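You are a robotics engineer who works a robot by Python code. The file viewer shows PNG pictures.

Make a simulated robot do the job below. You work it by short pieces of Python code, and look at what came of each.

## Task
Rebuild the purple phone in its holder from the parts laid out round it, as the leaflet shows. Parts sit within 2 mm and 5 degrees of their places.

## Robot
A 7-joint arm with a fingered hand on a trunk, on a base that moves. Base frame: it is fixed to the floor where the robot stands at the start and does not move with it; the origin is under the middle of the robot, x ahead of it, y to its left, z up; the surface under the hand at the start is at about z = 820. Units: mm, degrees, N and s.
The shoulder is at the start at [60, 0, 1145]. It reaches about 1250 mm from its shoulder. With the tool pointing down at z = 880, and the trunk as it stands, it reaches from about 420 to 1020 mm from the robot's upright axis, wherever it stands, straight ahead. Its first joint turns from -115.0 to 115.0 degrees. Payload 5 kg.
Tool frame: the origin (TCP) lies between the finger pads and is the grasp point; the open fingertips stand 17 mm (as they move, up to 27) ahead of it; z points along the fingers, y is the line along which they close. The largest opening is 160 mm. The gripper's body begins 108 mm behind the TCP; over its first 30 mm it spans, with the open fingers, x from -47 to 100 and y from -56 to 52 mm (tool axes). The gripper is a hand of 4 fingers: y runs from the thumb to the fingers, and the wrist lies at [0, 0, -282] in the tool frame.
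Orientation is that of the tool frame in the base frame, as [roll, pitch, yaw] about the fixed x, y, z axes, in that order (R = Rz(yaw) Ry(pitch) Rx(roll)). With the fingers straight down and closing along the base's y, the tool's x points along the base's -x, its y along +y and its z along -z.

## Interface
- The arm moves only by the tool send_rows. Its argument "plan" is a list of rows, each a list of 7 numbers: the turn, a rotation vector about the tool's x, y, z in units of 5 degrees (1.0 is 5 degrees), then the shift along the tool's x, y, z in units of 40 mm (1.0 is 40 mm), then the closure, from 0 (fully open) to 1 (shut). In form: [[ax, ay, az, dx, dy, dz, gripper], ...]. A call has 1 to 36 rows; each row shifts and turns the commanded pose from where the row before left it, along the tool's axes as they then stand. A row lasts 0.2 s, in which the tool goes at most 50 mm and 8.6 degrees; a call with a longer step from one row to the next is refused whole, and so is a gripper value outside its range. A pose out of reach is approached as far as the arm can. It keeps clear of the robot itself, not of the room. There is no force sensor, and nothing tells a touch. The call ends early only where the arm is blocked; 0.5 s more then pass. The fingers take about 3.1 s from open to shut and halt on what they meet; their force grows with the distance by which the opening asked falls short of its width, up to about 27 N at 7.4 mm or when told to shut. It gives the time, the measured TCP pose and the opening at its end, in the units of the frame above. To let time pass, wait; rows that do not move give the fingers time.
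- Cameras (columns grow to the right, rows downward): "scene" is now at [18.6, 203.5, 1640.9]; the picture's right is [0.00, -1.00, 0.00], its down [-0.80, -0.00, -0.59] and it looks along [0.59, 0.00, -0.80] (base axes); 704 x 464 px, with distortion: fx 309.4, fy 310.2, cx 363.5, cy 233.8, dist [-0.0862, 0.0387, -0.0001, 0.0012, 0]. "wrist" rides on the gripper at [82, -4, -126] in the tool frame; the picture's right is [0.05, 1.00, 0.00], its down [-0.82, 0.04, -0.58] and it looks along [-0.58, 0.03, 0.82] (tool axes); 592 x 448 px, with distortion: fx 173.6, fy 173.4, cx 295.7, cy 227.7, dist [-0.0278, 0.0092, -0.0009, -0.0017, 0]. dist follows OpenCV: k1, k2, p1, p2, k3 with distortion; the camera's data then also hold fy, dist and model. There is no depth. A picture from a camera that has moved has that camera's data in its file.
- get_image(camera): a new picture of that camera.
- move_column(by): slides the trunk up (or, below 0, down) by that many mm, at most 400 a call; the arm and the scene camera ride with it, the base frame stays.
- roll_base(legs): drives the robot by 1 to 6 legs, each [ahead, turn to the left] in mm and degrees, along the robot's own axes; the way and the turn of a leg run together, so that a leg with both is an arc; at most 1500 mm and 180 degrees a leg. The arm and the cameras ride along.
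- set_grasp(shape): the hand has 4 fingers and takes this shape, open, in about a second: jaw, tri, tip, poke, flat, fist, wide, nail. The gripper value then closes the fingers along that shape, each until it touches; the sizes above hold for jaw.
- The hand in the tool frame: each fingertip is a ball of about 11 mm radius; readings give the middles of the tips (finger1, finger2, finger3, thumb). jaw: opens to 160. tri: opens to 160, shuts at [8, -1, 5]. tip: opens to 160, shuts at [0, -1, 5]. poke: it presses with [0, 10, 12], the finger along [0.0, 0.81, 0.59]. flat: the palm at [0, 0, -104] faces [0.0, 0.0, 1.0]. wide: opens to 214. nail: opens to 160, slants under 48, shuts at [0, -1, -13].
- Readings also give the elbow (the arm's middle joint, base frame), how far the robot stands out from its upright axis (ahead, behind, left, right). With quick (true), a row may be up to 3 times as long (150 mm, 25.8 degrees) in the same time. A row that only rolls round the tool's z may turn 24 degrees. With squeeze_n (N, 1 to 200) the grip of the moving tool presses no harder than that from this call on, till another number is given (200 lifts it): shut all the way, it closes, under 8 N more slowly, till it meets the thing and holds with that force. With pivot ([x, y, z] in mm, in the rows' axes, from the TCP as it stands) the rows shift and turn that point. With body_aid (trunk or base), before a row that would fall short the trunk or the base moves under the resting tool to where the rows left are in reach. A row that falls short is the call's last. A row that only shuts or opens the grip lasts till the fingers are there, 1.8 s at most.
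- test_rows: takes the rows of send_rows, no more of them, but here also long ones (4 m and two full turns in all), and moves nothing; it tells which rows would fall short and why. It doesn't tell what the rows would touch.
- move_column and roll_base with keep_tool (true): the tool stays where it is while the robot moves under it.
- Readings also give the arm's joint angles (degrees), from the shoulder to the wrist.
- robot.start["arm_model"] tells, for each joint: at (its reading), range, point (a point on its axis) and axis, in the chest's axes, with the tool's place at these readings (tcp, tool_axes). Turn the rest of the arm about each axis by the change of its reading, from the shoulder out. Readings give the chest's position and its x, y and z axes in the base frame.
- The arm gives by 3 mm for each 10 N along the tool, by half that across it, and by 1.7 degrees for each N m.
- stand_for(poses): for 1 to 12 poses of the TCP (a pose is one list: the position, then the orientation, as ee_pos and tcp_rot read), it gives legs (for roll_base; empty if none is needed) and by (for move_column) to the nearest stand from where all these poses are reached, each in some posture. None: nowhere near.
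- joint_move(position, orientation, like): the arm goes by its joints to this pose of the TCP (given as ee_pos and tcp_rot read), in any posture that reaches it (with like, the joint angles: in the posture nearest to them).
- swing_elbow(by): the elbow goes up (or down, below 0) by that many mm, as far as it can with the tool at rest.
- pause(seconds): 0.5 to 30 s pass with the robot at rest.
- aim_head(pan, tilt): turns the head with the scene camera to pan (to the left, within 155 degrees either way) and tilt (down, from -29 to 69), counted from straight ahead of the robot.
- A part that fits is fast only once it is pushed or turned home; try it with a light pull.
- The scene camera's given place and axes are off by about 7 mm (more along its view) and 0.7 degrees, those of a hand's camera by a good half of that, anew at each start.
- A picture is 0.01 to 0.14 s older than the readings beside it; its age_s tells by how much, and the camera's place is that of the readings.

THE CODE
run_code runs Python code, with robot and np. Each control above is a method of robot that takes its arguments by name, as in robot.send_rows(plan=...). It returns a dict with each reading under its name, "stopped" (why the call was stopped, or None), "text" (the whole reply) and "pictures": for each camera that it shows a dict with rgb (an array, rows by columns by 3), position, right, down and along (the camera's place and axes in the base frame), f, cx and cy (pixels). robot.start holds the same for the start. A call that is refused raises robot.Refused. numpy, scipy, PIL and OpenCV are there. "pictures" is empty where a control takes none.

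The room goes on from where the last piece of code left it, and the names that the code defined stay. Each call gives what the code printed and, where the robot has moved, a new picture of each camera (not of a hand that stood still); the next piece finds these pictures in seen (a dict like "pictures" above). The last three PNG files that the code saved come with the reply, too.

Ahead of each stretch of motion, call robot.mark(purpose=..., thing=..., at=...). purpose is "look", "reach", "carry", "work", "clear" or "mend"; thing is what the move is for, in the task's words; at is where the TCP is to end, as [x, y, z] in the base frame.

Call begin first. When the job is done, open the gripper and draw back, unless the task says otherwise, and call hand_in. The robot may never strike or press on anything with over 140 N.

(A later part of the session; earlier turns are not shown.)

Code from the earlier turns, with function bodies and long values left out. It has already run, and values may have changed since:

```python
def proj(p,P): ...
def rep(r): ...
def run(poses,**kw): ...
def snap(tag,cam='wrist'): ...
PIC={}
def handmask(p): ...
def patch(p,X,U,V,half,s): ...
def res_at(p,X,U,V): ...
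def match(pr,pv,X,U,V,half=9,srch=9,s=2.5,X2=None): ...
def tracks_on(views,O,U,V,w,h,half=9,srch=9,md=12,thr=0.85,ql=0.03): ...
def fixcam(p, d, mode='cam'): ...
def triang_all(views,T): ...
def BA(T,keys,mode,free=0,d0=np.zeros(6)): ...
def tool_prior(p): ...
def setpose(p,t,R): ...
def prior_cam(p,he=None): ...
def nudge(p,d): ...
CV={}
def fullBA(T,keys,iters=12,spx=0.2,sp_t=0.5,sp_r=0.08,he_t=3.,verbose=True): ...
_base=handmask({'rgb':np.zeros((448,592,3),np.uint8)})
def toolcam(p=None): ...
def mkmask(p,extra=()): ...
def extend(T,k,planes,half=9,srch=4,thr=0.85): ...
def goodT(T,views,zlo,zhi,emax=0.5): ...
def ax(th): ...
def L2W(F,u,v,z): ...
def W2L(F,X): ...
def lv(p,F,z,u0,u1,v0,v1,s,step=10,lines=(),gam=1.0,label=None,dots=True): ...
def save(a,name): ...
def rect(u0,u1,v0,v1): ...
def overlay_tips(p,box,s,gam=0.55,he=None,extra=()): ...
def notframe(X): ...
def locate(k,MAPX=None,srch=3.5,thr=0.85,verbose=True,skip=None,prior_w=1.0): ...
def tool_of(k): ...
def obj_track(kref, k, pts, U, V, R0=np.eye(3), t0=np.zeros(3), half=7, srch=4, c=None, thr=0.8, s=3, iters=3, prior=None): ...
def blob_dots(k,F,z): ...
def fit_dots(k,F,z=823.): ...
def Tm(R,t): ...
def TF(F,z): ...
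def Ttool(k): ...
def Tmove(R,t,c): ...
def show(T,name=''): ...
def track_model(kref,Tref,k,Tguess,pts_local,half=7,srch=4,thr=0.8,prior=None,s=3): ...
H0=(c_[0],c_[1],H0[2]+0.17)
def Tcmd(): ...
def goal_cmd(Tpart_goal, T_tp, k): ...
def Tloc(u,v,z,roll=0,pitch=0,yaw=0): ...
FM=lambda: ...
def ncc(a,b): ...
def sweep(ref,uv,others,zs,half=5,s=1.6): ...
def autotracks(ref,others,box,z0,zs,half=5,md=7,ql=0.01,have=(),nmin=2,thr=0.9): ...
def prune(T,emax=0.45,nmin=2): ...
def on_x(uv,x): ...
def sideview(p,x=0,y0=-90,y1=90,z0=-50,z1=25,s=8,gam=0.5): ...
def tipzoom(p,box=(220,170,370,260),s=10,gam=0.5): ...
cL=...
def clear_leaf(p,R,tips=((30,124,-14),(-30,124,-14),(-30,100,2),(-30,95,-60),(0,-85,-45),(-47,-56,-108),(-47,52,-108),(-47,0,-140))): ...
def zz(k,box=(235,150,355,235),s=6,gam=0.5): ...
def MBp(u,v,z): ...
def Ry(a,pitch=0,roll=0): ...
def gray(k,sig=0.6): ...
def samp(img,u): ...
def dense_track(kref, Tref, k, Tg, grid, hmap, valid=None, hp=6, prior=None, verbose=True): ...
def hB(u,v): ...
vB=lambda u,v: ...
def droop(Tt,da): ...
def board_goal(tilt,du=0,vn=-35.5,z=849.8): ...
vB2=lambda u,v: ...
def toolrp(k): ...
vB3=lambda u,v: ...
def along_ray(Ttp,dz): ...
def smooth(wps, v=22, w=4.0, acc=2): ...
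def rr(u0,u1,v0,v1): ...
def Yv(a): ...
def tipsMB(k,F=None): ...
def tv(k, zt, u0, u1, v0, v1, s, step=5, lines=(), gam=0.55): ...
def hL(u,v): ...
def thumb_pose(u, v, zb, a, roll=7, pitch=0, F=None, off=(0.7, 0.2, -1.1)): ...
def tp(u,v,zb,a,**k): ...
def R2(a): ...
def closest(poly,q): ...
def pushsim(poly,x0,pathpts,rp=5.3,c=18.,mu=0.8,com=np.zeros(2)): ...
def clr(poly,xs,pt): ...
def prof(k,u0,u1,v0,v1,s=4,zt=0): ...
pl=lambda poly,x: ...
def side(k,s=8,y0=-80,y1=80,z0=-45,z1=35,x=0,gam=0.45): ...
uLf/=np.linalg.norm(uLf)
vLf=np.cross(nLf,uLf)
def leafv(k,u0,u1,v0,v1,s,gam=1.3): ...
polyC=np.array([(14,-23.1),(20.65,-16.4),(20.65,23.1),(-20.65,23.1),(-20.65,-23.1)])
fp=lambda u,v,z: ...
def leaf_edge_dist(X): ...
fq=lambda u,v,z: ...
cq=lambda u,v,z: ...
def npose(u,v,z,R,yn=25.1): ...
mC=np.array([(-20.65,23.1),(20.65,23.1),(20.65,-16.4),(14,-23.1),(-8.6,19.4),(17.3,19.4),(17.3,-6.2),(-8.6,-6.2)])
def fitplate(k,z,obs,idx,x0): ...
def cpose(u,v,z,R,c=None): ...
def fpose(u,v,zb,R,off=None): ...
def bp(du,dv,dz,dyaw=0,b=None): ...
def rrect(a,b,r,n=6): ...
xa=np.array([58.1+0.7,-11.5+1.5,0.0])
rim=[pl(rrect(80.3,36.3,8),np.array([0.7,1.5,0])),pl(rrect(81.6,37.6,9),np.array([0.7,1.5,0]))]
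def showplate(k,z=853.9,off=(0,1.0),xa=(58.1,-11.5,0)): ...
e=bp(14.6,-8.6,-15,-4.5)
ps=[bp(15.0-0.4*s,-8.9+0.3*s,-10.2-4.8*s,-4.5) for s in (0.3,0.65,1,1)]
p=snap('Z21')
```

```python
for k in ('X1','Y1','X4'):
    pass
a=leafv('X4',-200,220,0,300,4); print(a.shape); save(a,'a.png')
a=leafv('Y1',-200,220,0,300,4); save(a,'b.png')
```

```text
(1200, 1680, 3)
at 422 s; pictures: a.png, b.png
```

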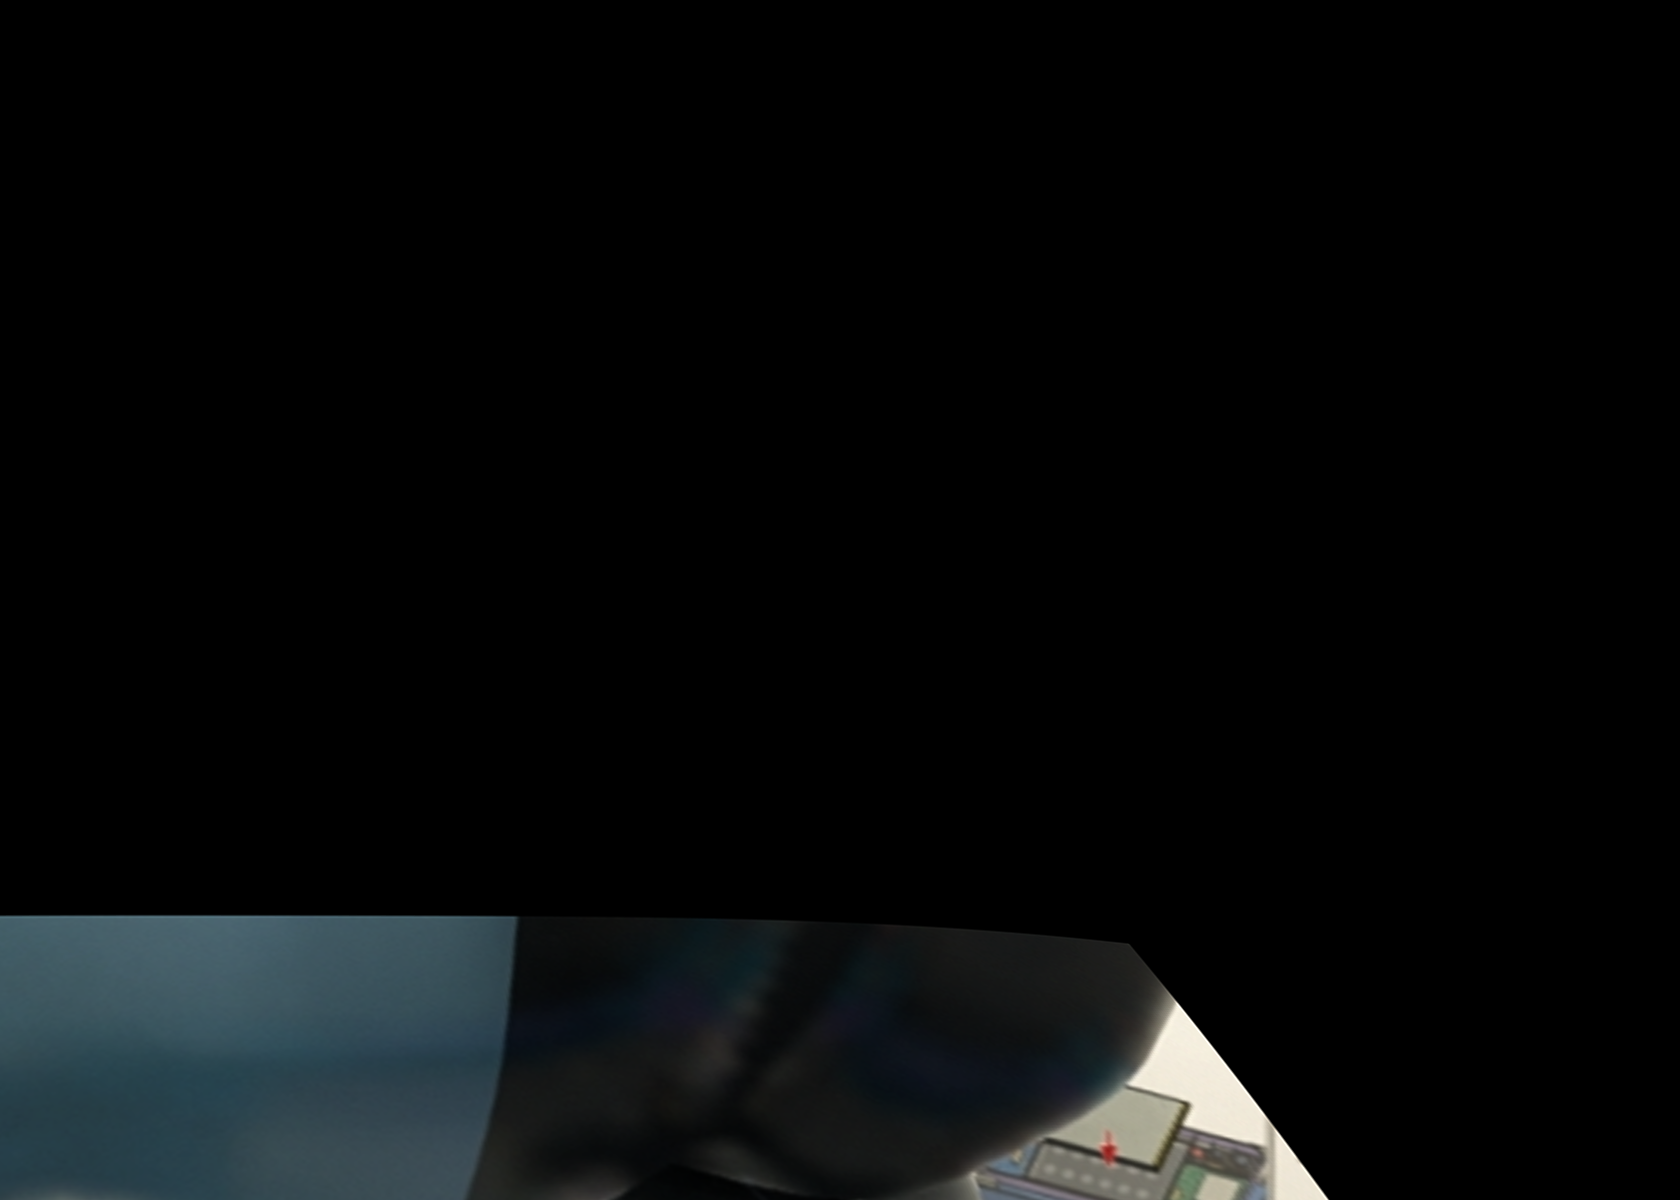

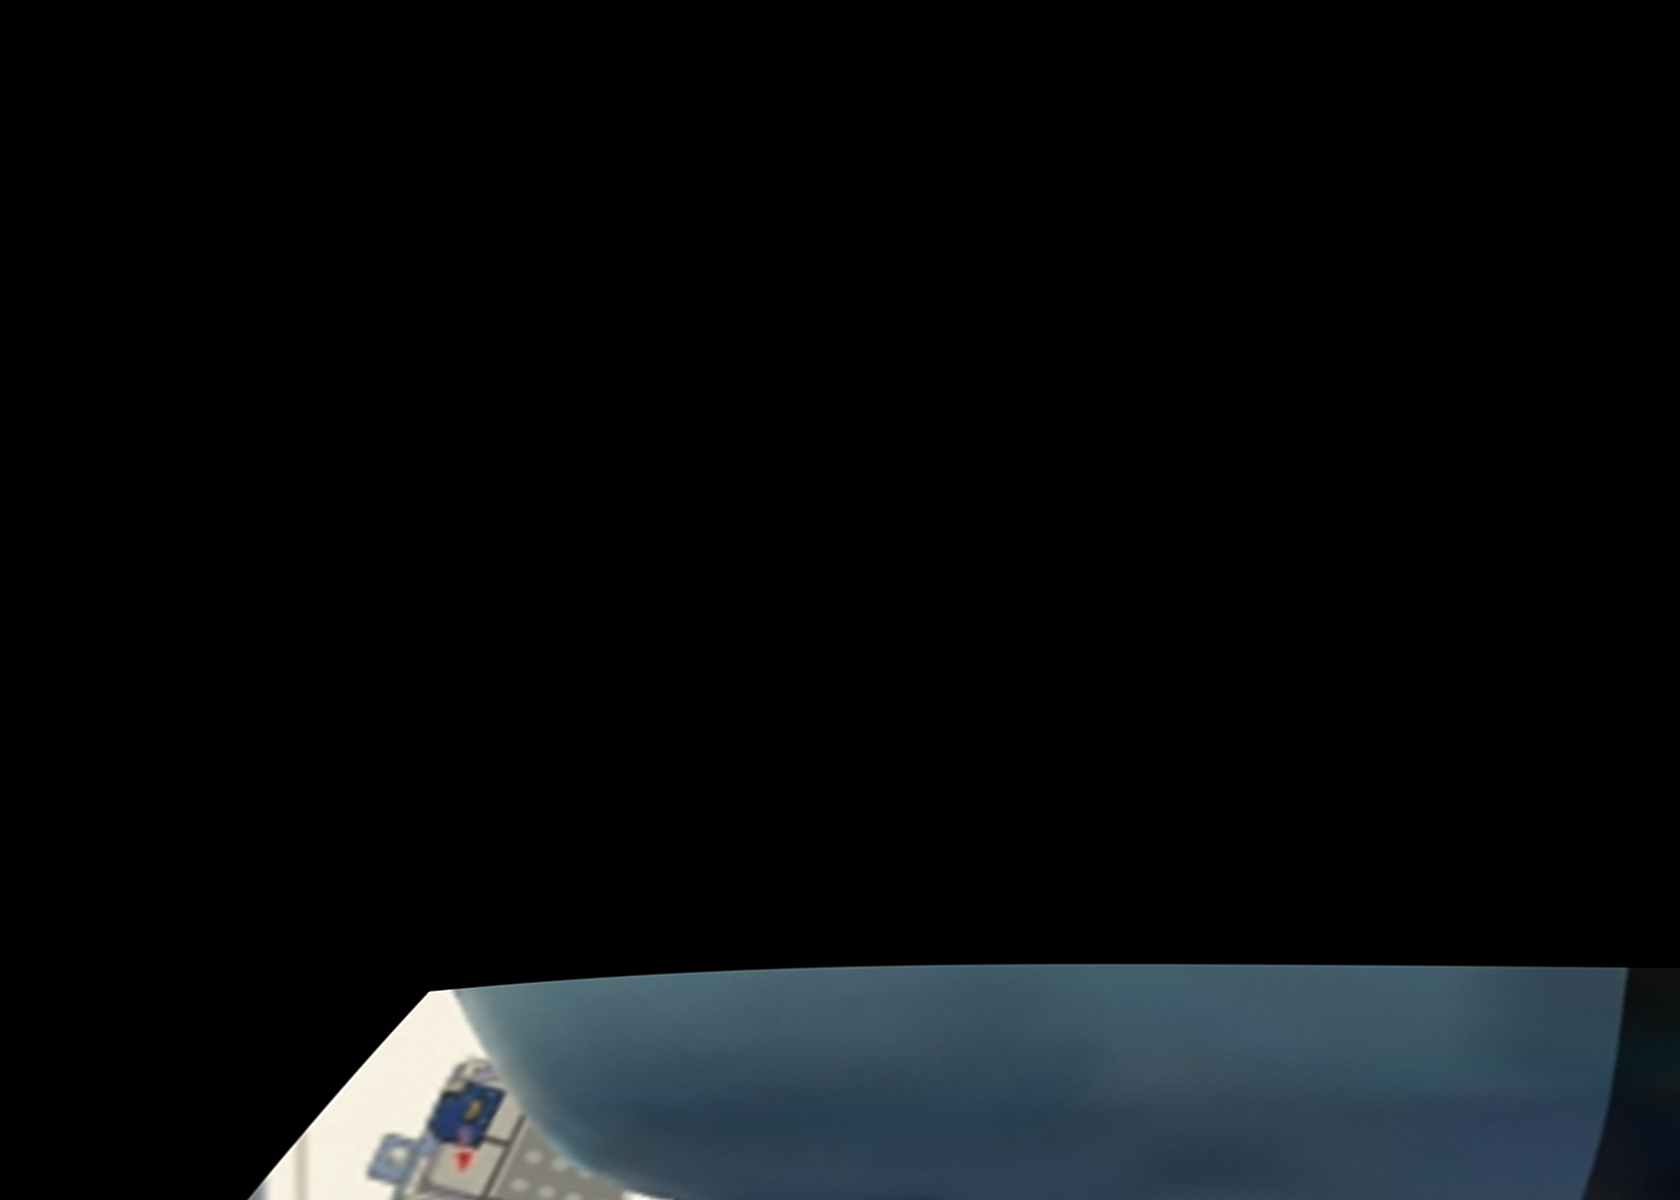

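```python
save(leafv('A',-240,240,-170,170,3.4),'a.png')
save(np.vstack([leafv(k,-240,240,-160,-30,3.5) for k in ('X1','X4','B')]),'b.png')
# best views of panel 11
def best_views(u,v,n=6):
    X=cL+uLf*u+vLf*v; out=[]
    for k,c in CV.items():
        if k not in PIC or c['rgb'].shape[1]!=592: continue
        try:
            pts=[cL+uLf*(u+a)+vLf*(v+b) for a,b in ((0,0),(-25,-20),(25,20),(25,-20),(-25,20))]
            ok=all(((q-c['position'])@c['along'])>10 and 3<proj(c,q)[0]<588 and 3<proj(c,q)[1]<444 and PIC[k].get('mask',_base)[int(proj(c,q)[1]),int(proj(c,q)[0])]>0 for q in pts)
            if ok: out.append((round(res_at(c,X,uLf,vLf),2),k))
        except Exception as e: pass
    return sorted(out)[::-1][:n]
for u in (-180,-90,0,90,180): print(u,best_views(u,-100))
```

```text
-180 [(np.float64(1.14), 'B'), (np.float64(0.7), 'F2'), (np.float64(0.7), 'F1'), (np.float64(0.63), 'G2'), (np.float64(0.61), 'E'), (np.float64(0.58), 'G')]
-90 [(np.float64(0.93), 'K6'), (np.float64(0.91), 'X3'), (np.float64(0.91), 'X2'), (np.float64(0.9), 'K5'), (np.float64(0.83), 'X1'), (np.float64(0.79), 'O2')]
0 [(np.float64(1.03), 'K15'), (np.float64(1.03), 'K14'), (np.float64(1.02), 'K13'), (np.float64(1.02), 'K12'), (np.float64(0.99), 'K8'), (np.float64(0.98), 'K9')]
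90 [(np.float64(0.75), 'R2'), (np.float64(0.75), 'R12'), (np.float64(0.74), 'R1'), (np.float64(0.73), 'R9'), (np.float64(0.73), 'R4'), (np.float64(0.7), 'S1')]
180 [(np.float64(0.96), 'Y5'), (np.float64(0.96), 'Y4'), (np.float64(0.95), 'Y3'), (np.float64(0.92), 'Y6'), (np.float64(0.88), 'Y2'), (np.float64(0.87), 'M2')]
at 422 s; pictures: a.png, b.png
```

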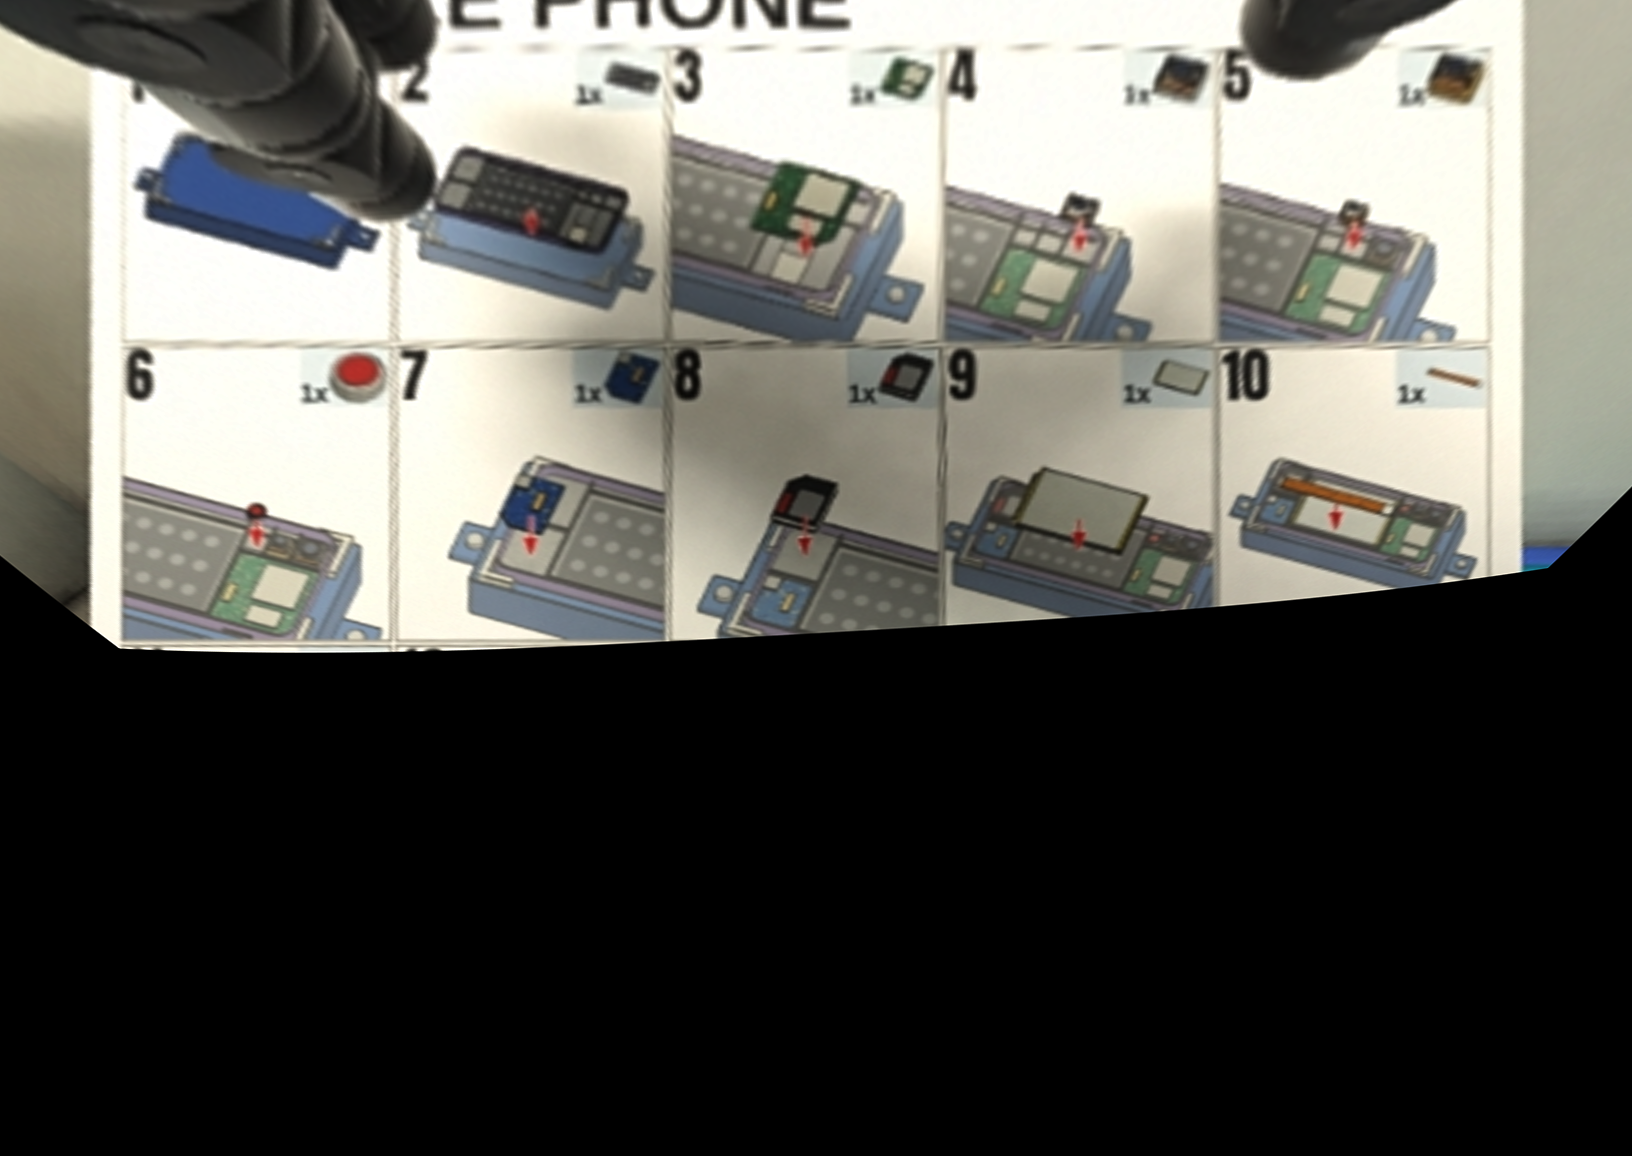

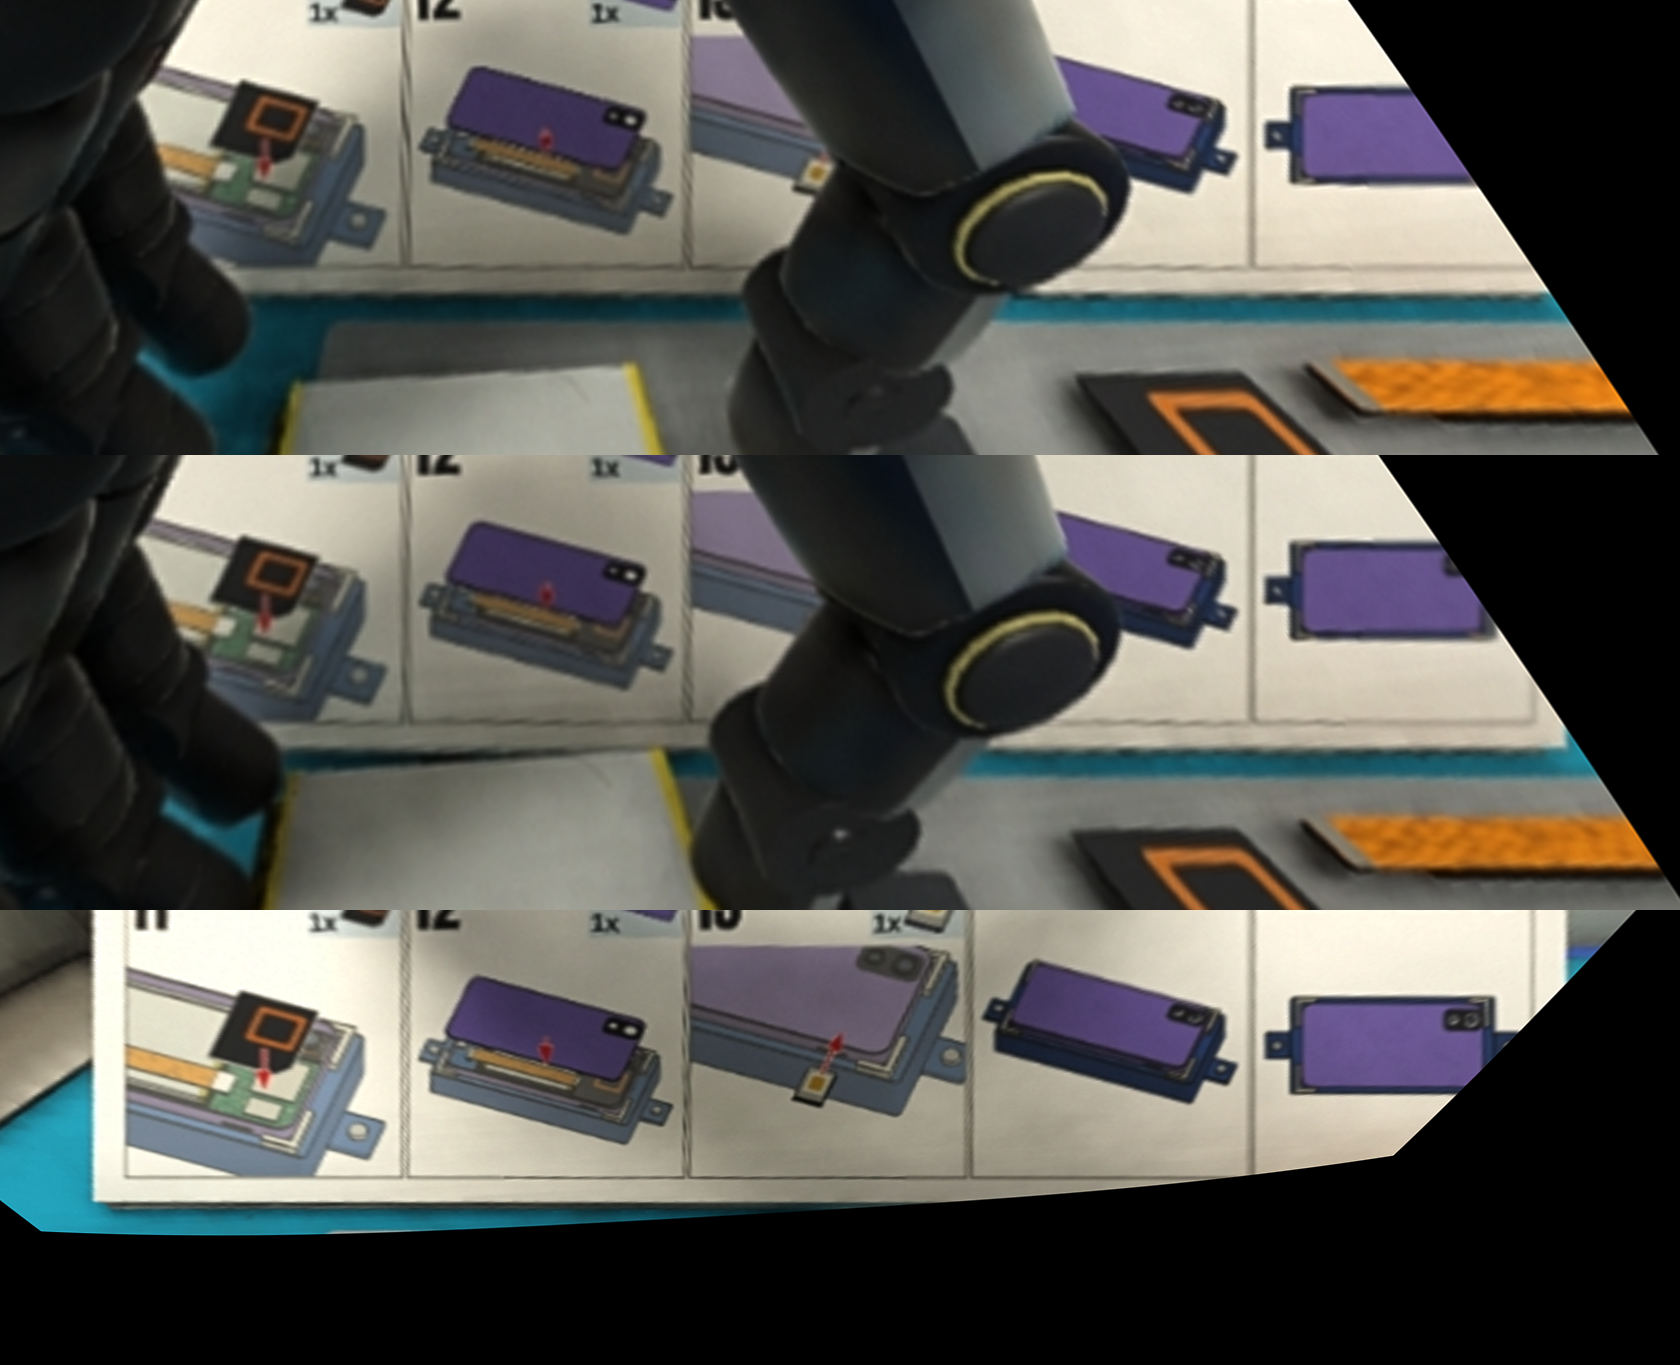

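```python
e=bp(13.5,7.0,-5,-4.5)
robot.mark(purpose='reach',thing='coil plate',at=e[0].round().tolist())
ps=[bp(14.2,-8.4,-12,-4.5),bp(13.6,-8.0,-8,-4.5),bp(13.5,-6,-4.5,-4.5),bp(13.5,-1,-4,-4.5),bp(13.5,4.5,-4.3,-4.5),e]
r=run(ps)
p=snap('Z22'); mkmask(p); locate('Z22'); print(p['opening'],p['fingertips'],tipsMB('Z22',H0))
save(showplate('Z22'),'a.png')
```

```text
t 423.8 pos [530.2, 127.3, 875.1] rot [-179.8, 0.1, 169.9] err [-0.3  0.7  1.9] [-0.2 -0.1 -0. ] open 159.6 stopped None
Z22 n 28 med 0.15 corr [ 0.04  0.02  0.08  0.67 -0.19 -0.05] sd [0.32 0.29 0.27] tcp [530.74 128.62 874.98] vs cmd [0.22 2.   1.78] [-0.1  -0.06  0.12]
159.6 [[29.9, 124.8, -14.9], [0.4, 91.1, 6.2], [-29.6, 124.7, -15.0], [-0.7, -93.0, 3.9]] [array([ 19.6, -14. , 889.6]), array([ 60.9,   3.4, 868.6]), array([ 38.4,  42.4, 889.8]), array([236. , -53.6, 871.2])]
at 424 s; pictures: scene, wrist, a.png
```

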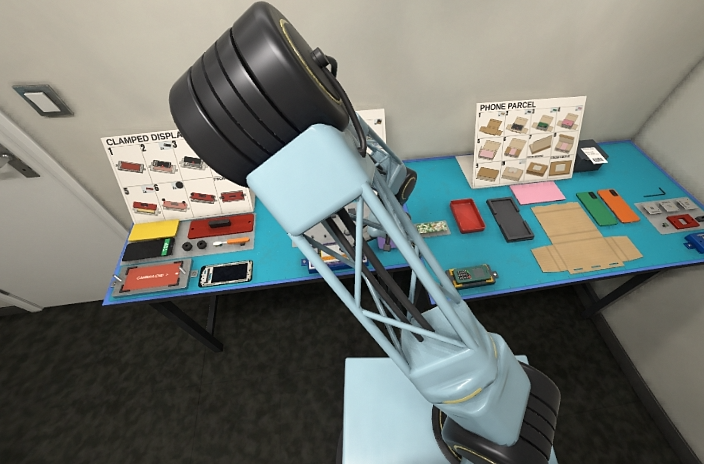

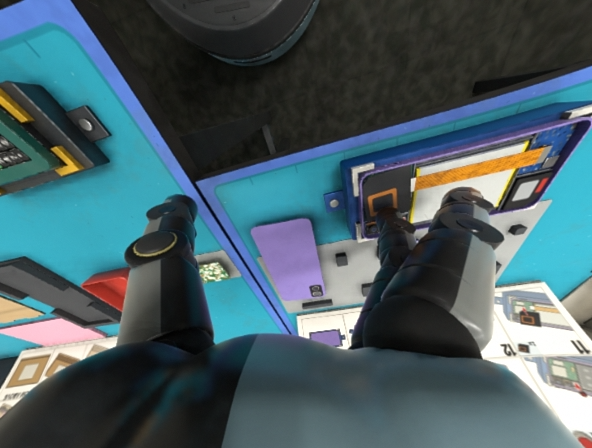

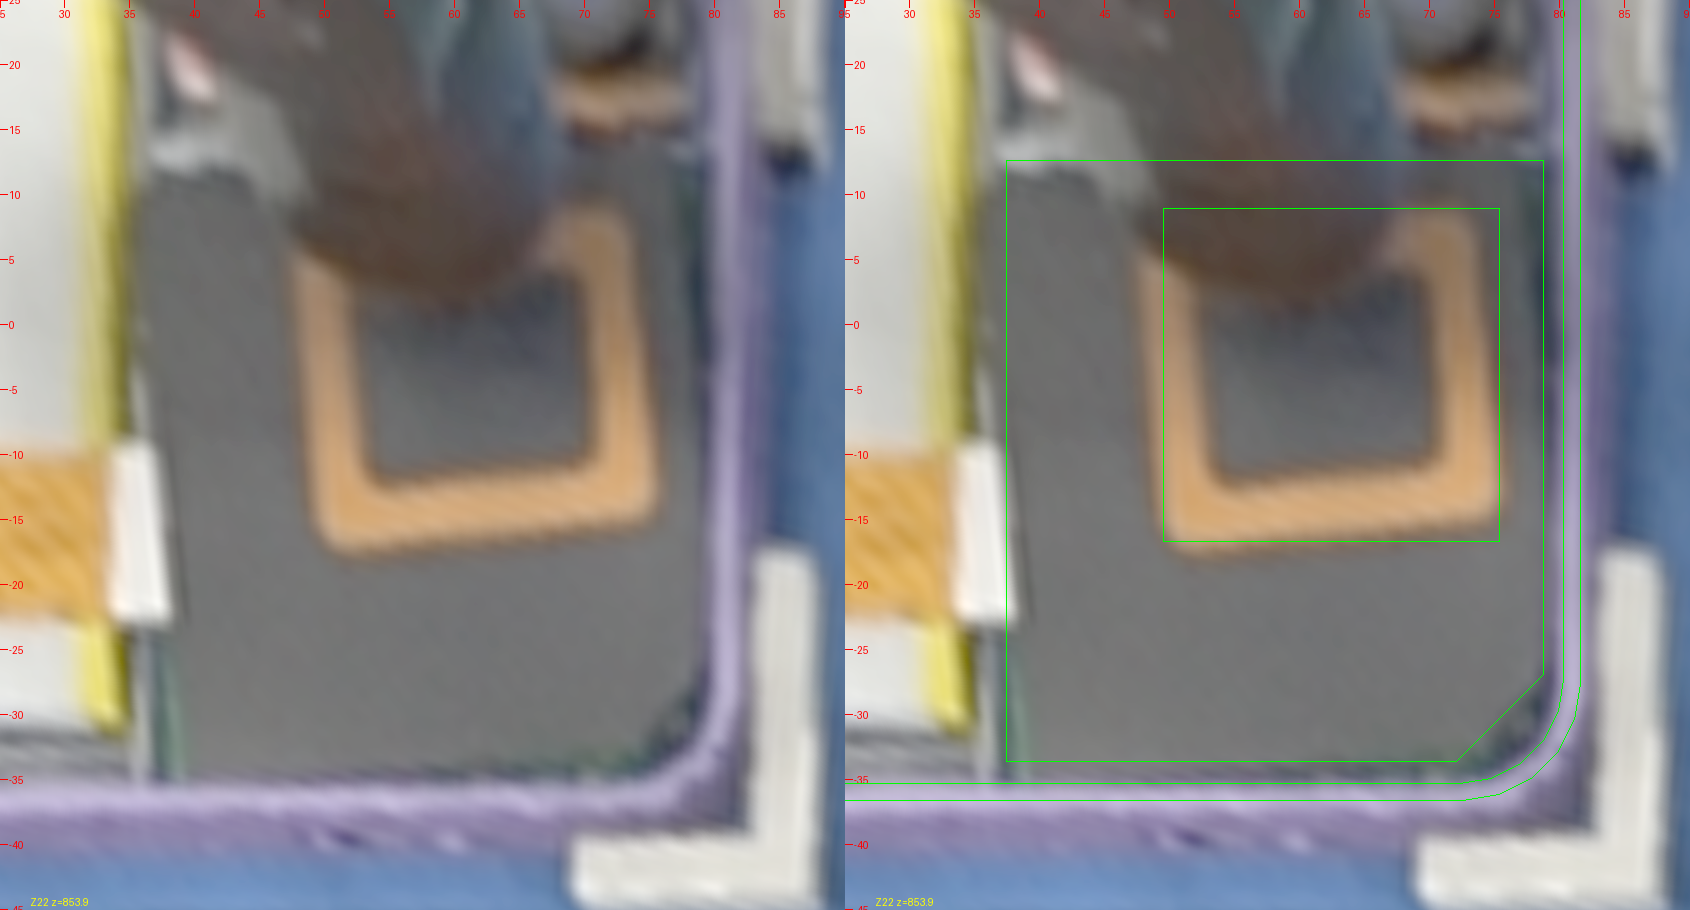

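```python
e=bp(17.2,8.0,-11,-4.5)
robot.mark(purpose='work',thing='coil plate',at=e[0].round().tolist())
ps=[bp(13.5,7,-8,-4.5),bp(13.5,7,-10.5,-4.5),bp(13.7,7,-11,-4.5)]+[bp(13.7+3.5*s,7+1.0*s,-11,-4.5) for s in (0.25,0.55,0.85,1)]
r=run(ps)
p=snap('Z23'); mkmask(p); locate('Z23'); print(p['opening'],p['fingertips'],tipsMB('Z23',H0))
save(showplate('Z23'),'a.png')
```

```text
t 425.7 pos [530.9, 123.8, 868.9] rot [179.7, 0.0, 170.1] err [-1.1  0.7  1.7] [ 0.3 -0.1  0.2] open 159.6 stopped None
Z23 n 26 med 0.15 corr [ 0.24 -0.29  0.31  1.49 -0.46 -2.79] sd [0.32 0.3  0.29] tcp [533.37 124.56 866.84] vs cmd [ 1.32  1.46 -0.36] [ 0.53 -0.44  0.52]
159.6 [[29.9, 124.8, -14.9], [0.7, 92.0, 5.6], [-29.6, 124.7, -15.0], [-0.7, -93.0, 3.9]] [array([ 24.1, -13. , 882.9]), array([ 64.1,   4.8, 862.2]), array([ 42.5,  43.5, 883.3]), array([240.6, -50.9, 862. ])]
at 426 s; pictures: scene, wrist, a.png
```

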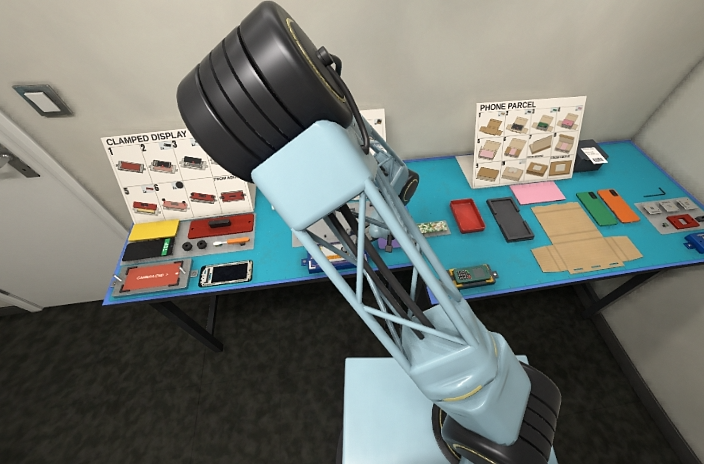

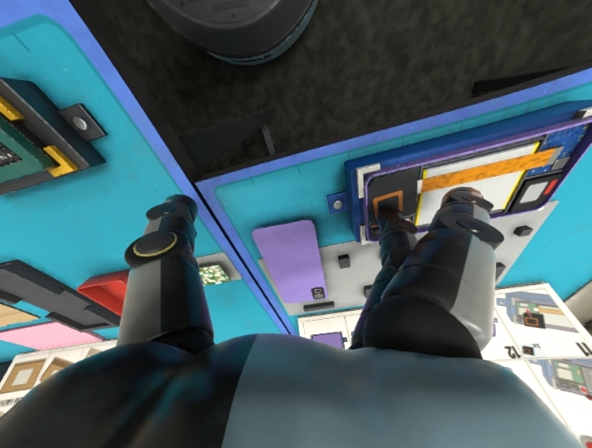

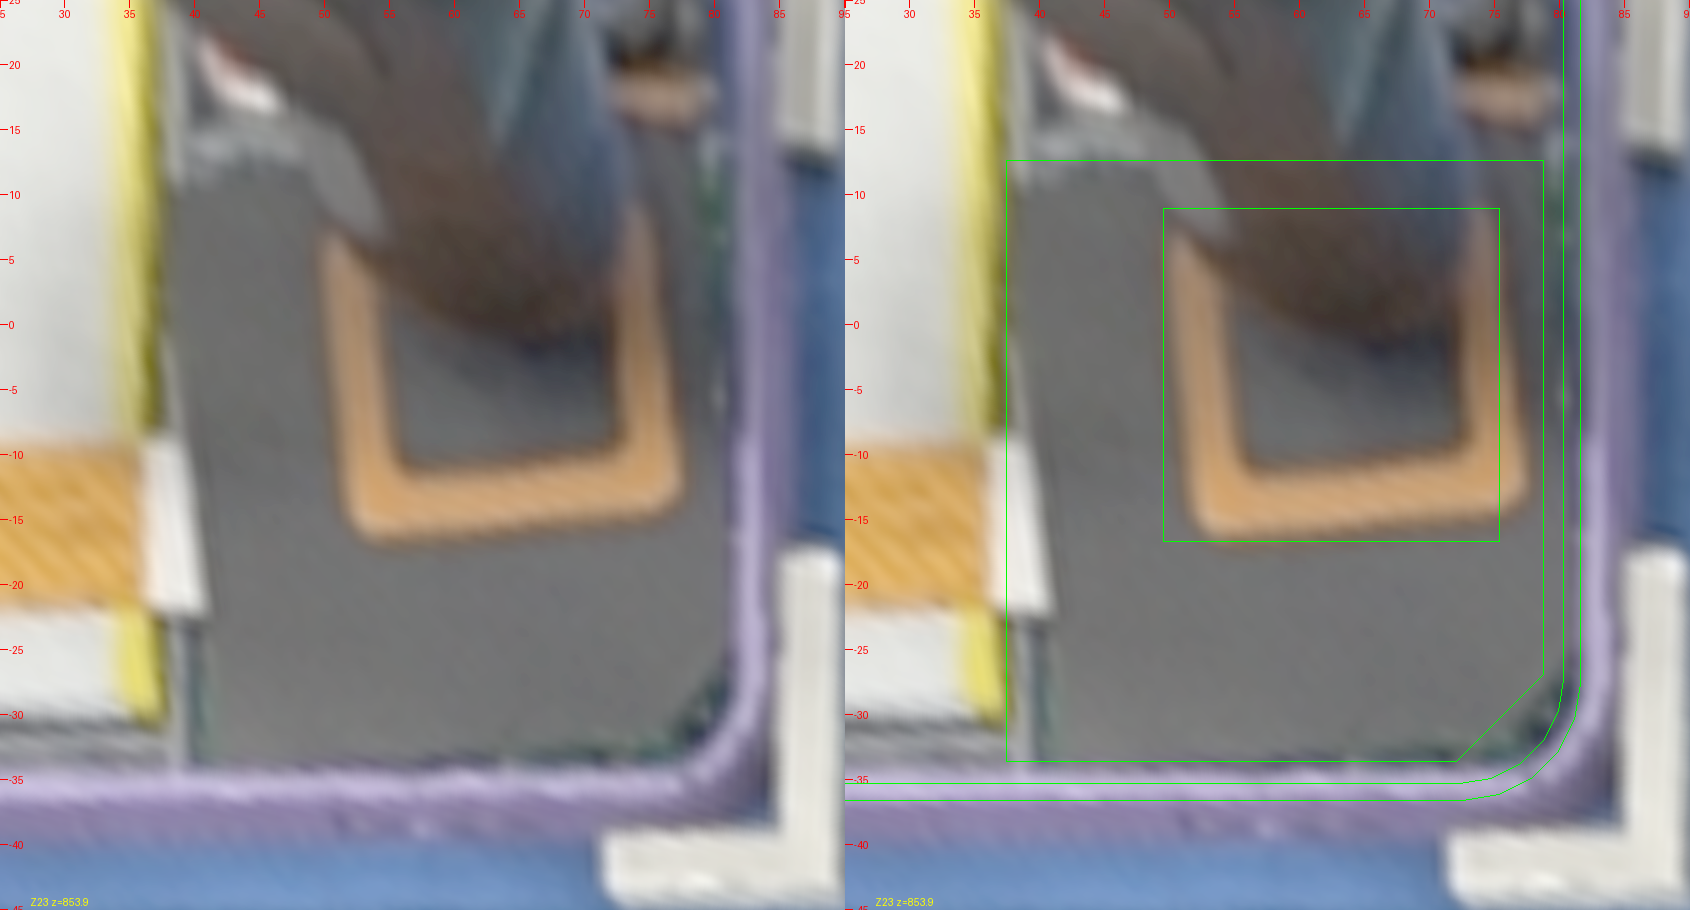

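```python
e=bp(21.0,8.6,-14,-4.5)
robot.mark(purpose='work',thing='coil plate',at=e[0].round().tolist())
ps=[bp(17.4,8,-12.8,-4.5),bp(17.8,8,-14,-4.5)]+[bp(17.8+3.2*s,8+0.6*s,-14,-4.5) for s in (0.3,0.6,0.9,1)]
r=run(ps)
p=snap('Z24'); mkmask(p); locate('Z24',skip=lambda X: W2L(H0,X)[0]>30 and abs(W2L(H0,X)[1])<35 and W2L(H0,X)[0]<80); print(p['opening'],p['fingertips'],tipsMB('Z24',H0))
save(showplate('Z24'),'a.png')
```

```text
t 427.3 pos [531.7, 121.7, 868.6] rot [179.2, 0.2, 170.3] err [-1.5  2.3  4.4] [ 0.8 -0.3  0.4] open 159.6 stopped None
Z24 n 30 med 0.17 corr [ 0.22 -0.09  0.11  2.2  -0.49 -2.22] sd [0.35 0.29 0.26] tcp [534.07 122.41 866.76] vs cmd [0.88 2.99 2.56] [ 1.04 -0.41  0.55]
159.6 [[29.9, 124.8, -14.9], [0.7, 92.0, 5.6], [-29.6, 124.7, -15.0], [-0.7, -93.0, 3.9]] [array([ 26.5, -12.7, 883.9]), array([ 66.3,   5.1, 862.9]), array([ 44.9,  43.8, 884.3]), array([242.7, -50.5, 861.1])]
at 428 s; pictures: scene, wrist, a.png
```

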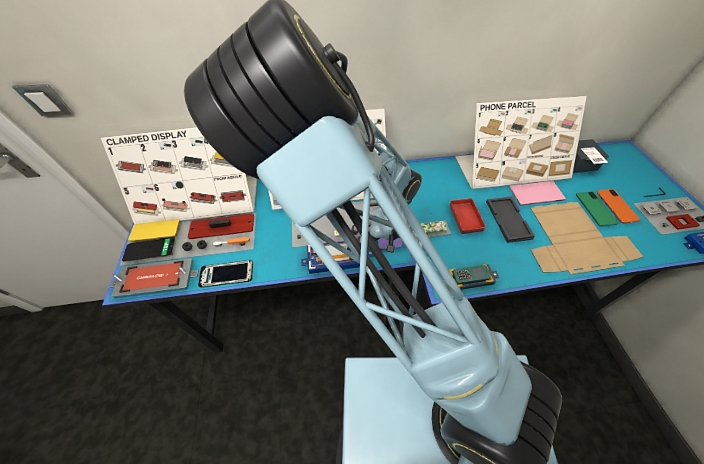

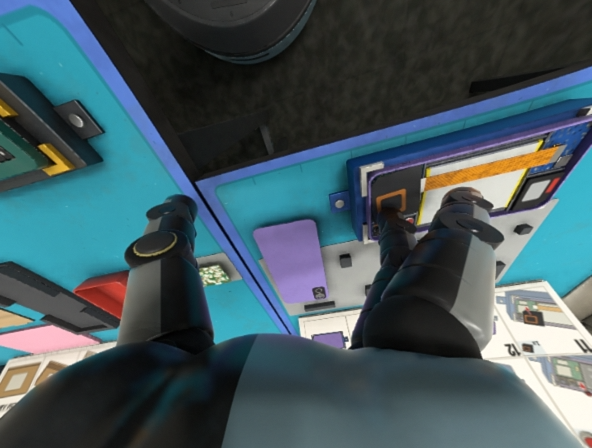

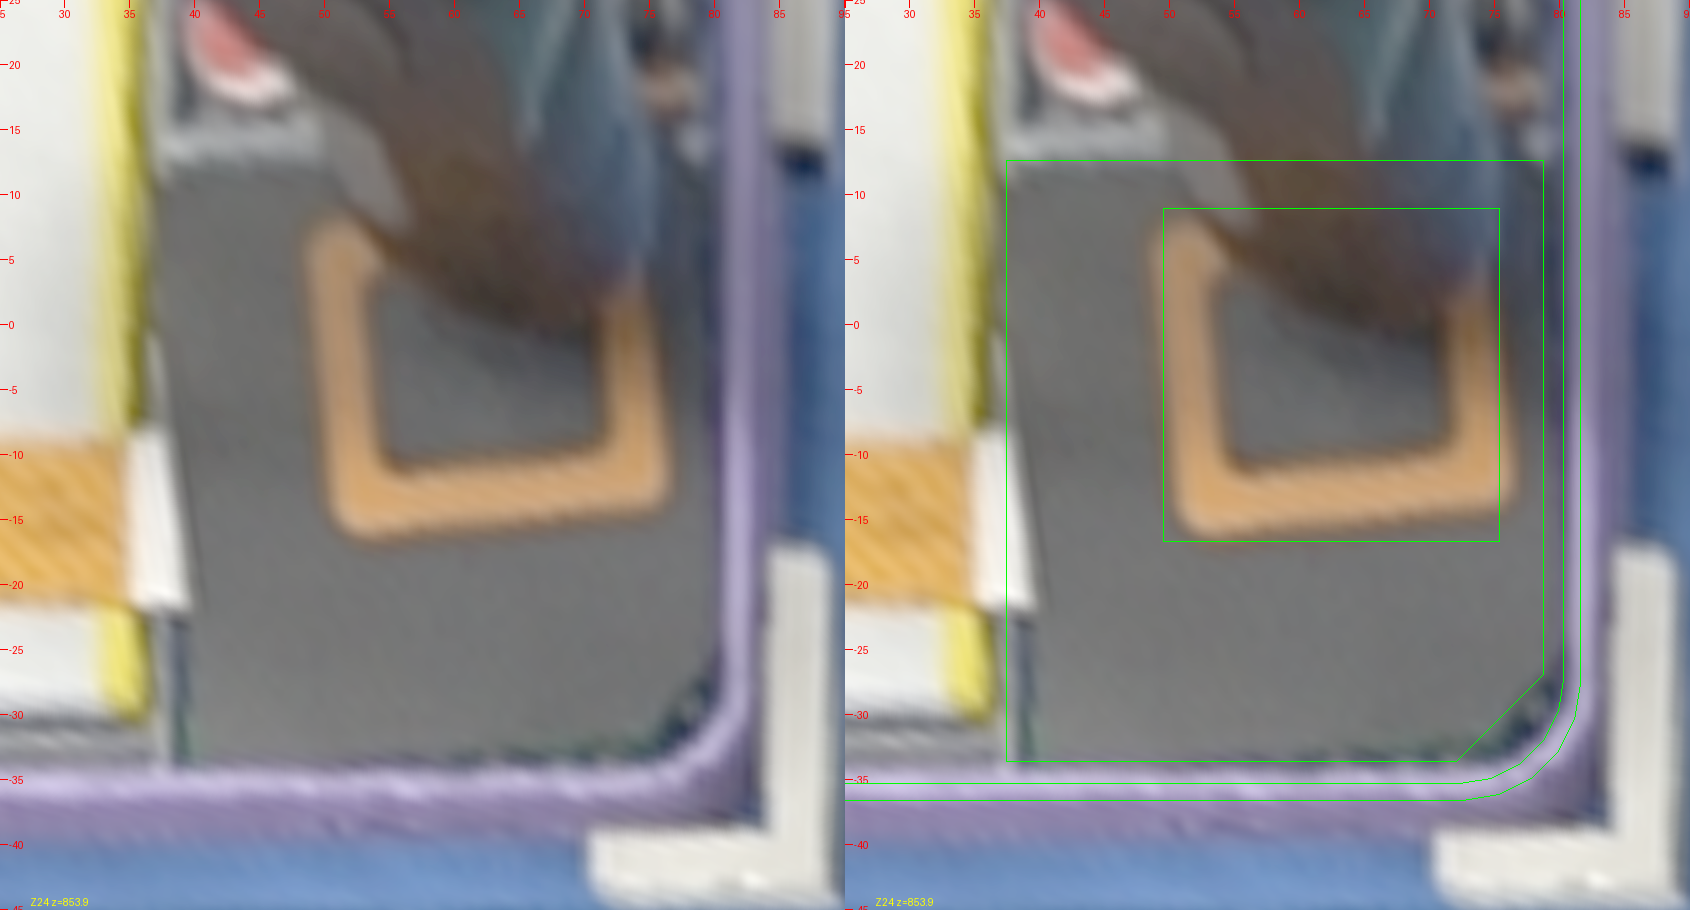

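```python
e=bp(-21,8.6,-7.5,-4.5)
robot.mark(purpose='reach',thing='coil plate',at=e[0].round().tolist())
ps=[bp(20,8.6,-11,-4.5),bp(18,8.6,-6.5,-4.5),bp(12,8.6,-4,-4.5),bp(2,8.6,-3.5,-4.5),bp(-9,8.6,-3.8,-4.5),bp(-17,8.6,-5,-4.5),e]
r=run(ps)
skipP=lambda X: 30<W2L(H0,X)[0]<80 and abs(W2L(H0,X)[1])<35
p=snap('Z25'); mkmask(p); locate('Z25',skip=skipP); print(p['opening'],p['fingertips'],tipsMB('Z25',H0))
save(showplate('Z25'),'a.png')
```

```text
t 429.3 pos [524.8, 163.4, 871.9] rot [-180.0, 0.2, 170.1] err [-2.3  2.4  1.2] [-0.  -0.2  0.2] open 159.6 stopped None
Z25 n 23 med 0.11 corr [-0.08  0.04  0.    0.88 -0.5  -0.45] sd [0.23 0.27 0.21] tcp [526.84 162.98 871.79] vs cmd [-0.24  2.    1.09] [-0.13 -0.18  0.13]
159.6 [[29.9, 124.8, -14.9], [-0.1, 91.1, 6.0], [-29.6, 124.7, -15.0], [-0.7, -93.0, 3.9]] [array([-15. , -13. , 886.4]), array([ 26.5,   5. , 865.6]), array([  3.8,  43.5, 886.7]), array([201.4, -52.4, 868. ])]
at 429 s; pictures: scene, wrist, a.png
```

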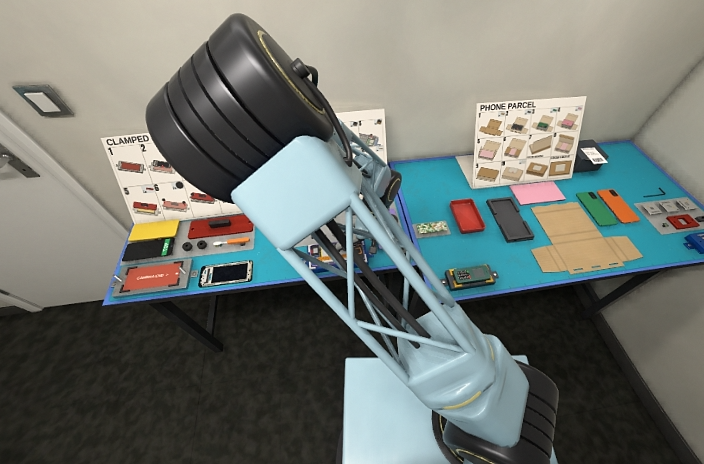

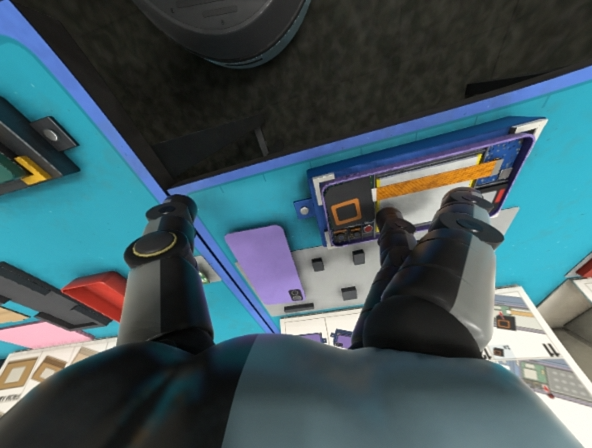

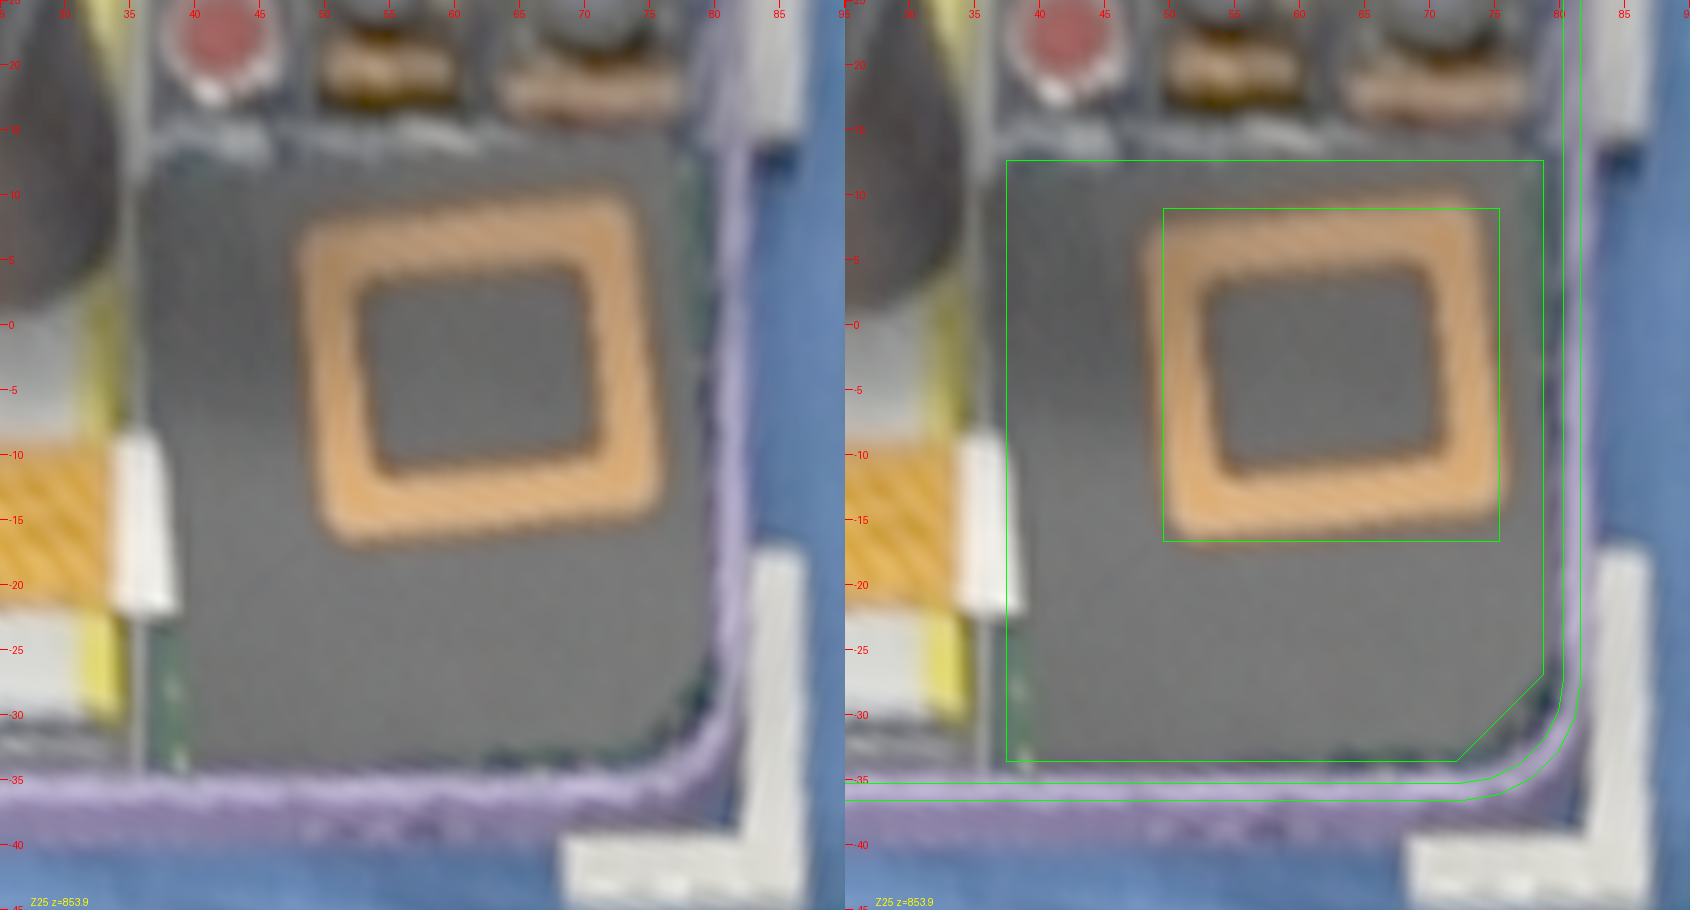

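```python
e=bp(-11.5,8.8,-10.4,-4.5)
robot.mark(purpose='work',thing='coil plate',at=e[0].round().tolist())
ps=[bp(-20.8,8.6,-9.5,-4.5),bp(-20,8.6,-10.4,-4.5)]+[bp(-20+8.5*s,8.6+0.2*s,-10.4,-4.5) for s in (0.2,0.4,0.6,0.78,0.92,1)]
r=run(ps)
p=snap('Z26'); mkmask(p); locate('Z26',skip=skipP); print(p['opening'],p['fingertips'],tipsMB('Z26',H0))
save(showplate('Z26'),'a.png')
```

```text
t 431.4 pos [527.8, 152.6, 870.1] rot [179.8, 0.2, 170.1] err [-0.9  1.   2.3] [ 0.2 -0.2  0.2] open 159.6 stopped None
Z26 n 27 med 0.2 corr [ 0.02  0.05  0.1   0.97  0.02 -0.38] sd [0.24 0.27 0.18] tcp [528.65 153.87 870.18] vs cmd [-0.01  2.26  2.38] [ 0.24 -0.14  0.26]
159.6 [[29.9, 124.8, -14.9], [-0.3, 92.2, 6.6], [-29.6, 124.7, -15.0], [-0.7, -93.0, 3.9]] [array([ -5.6, -12.8, 885.6]), array([ 34.7,   5.8, 864. ]), array([ 13.1,  43.7, 885.8]), array([210.8, -51.7, 865.9])]
at 431 s; pictures: scene, wrist, a.png
```

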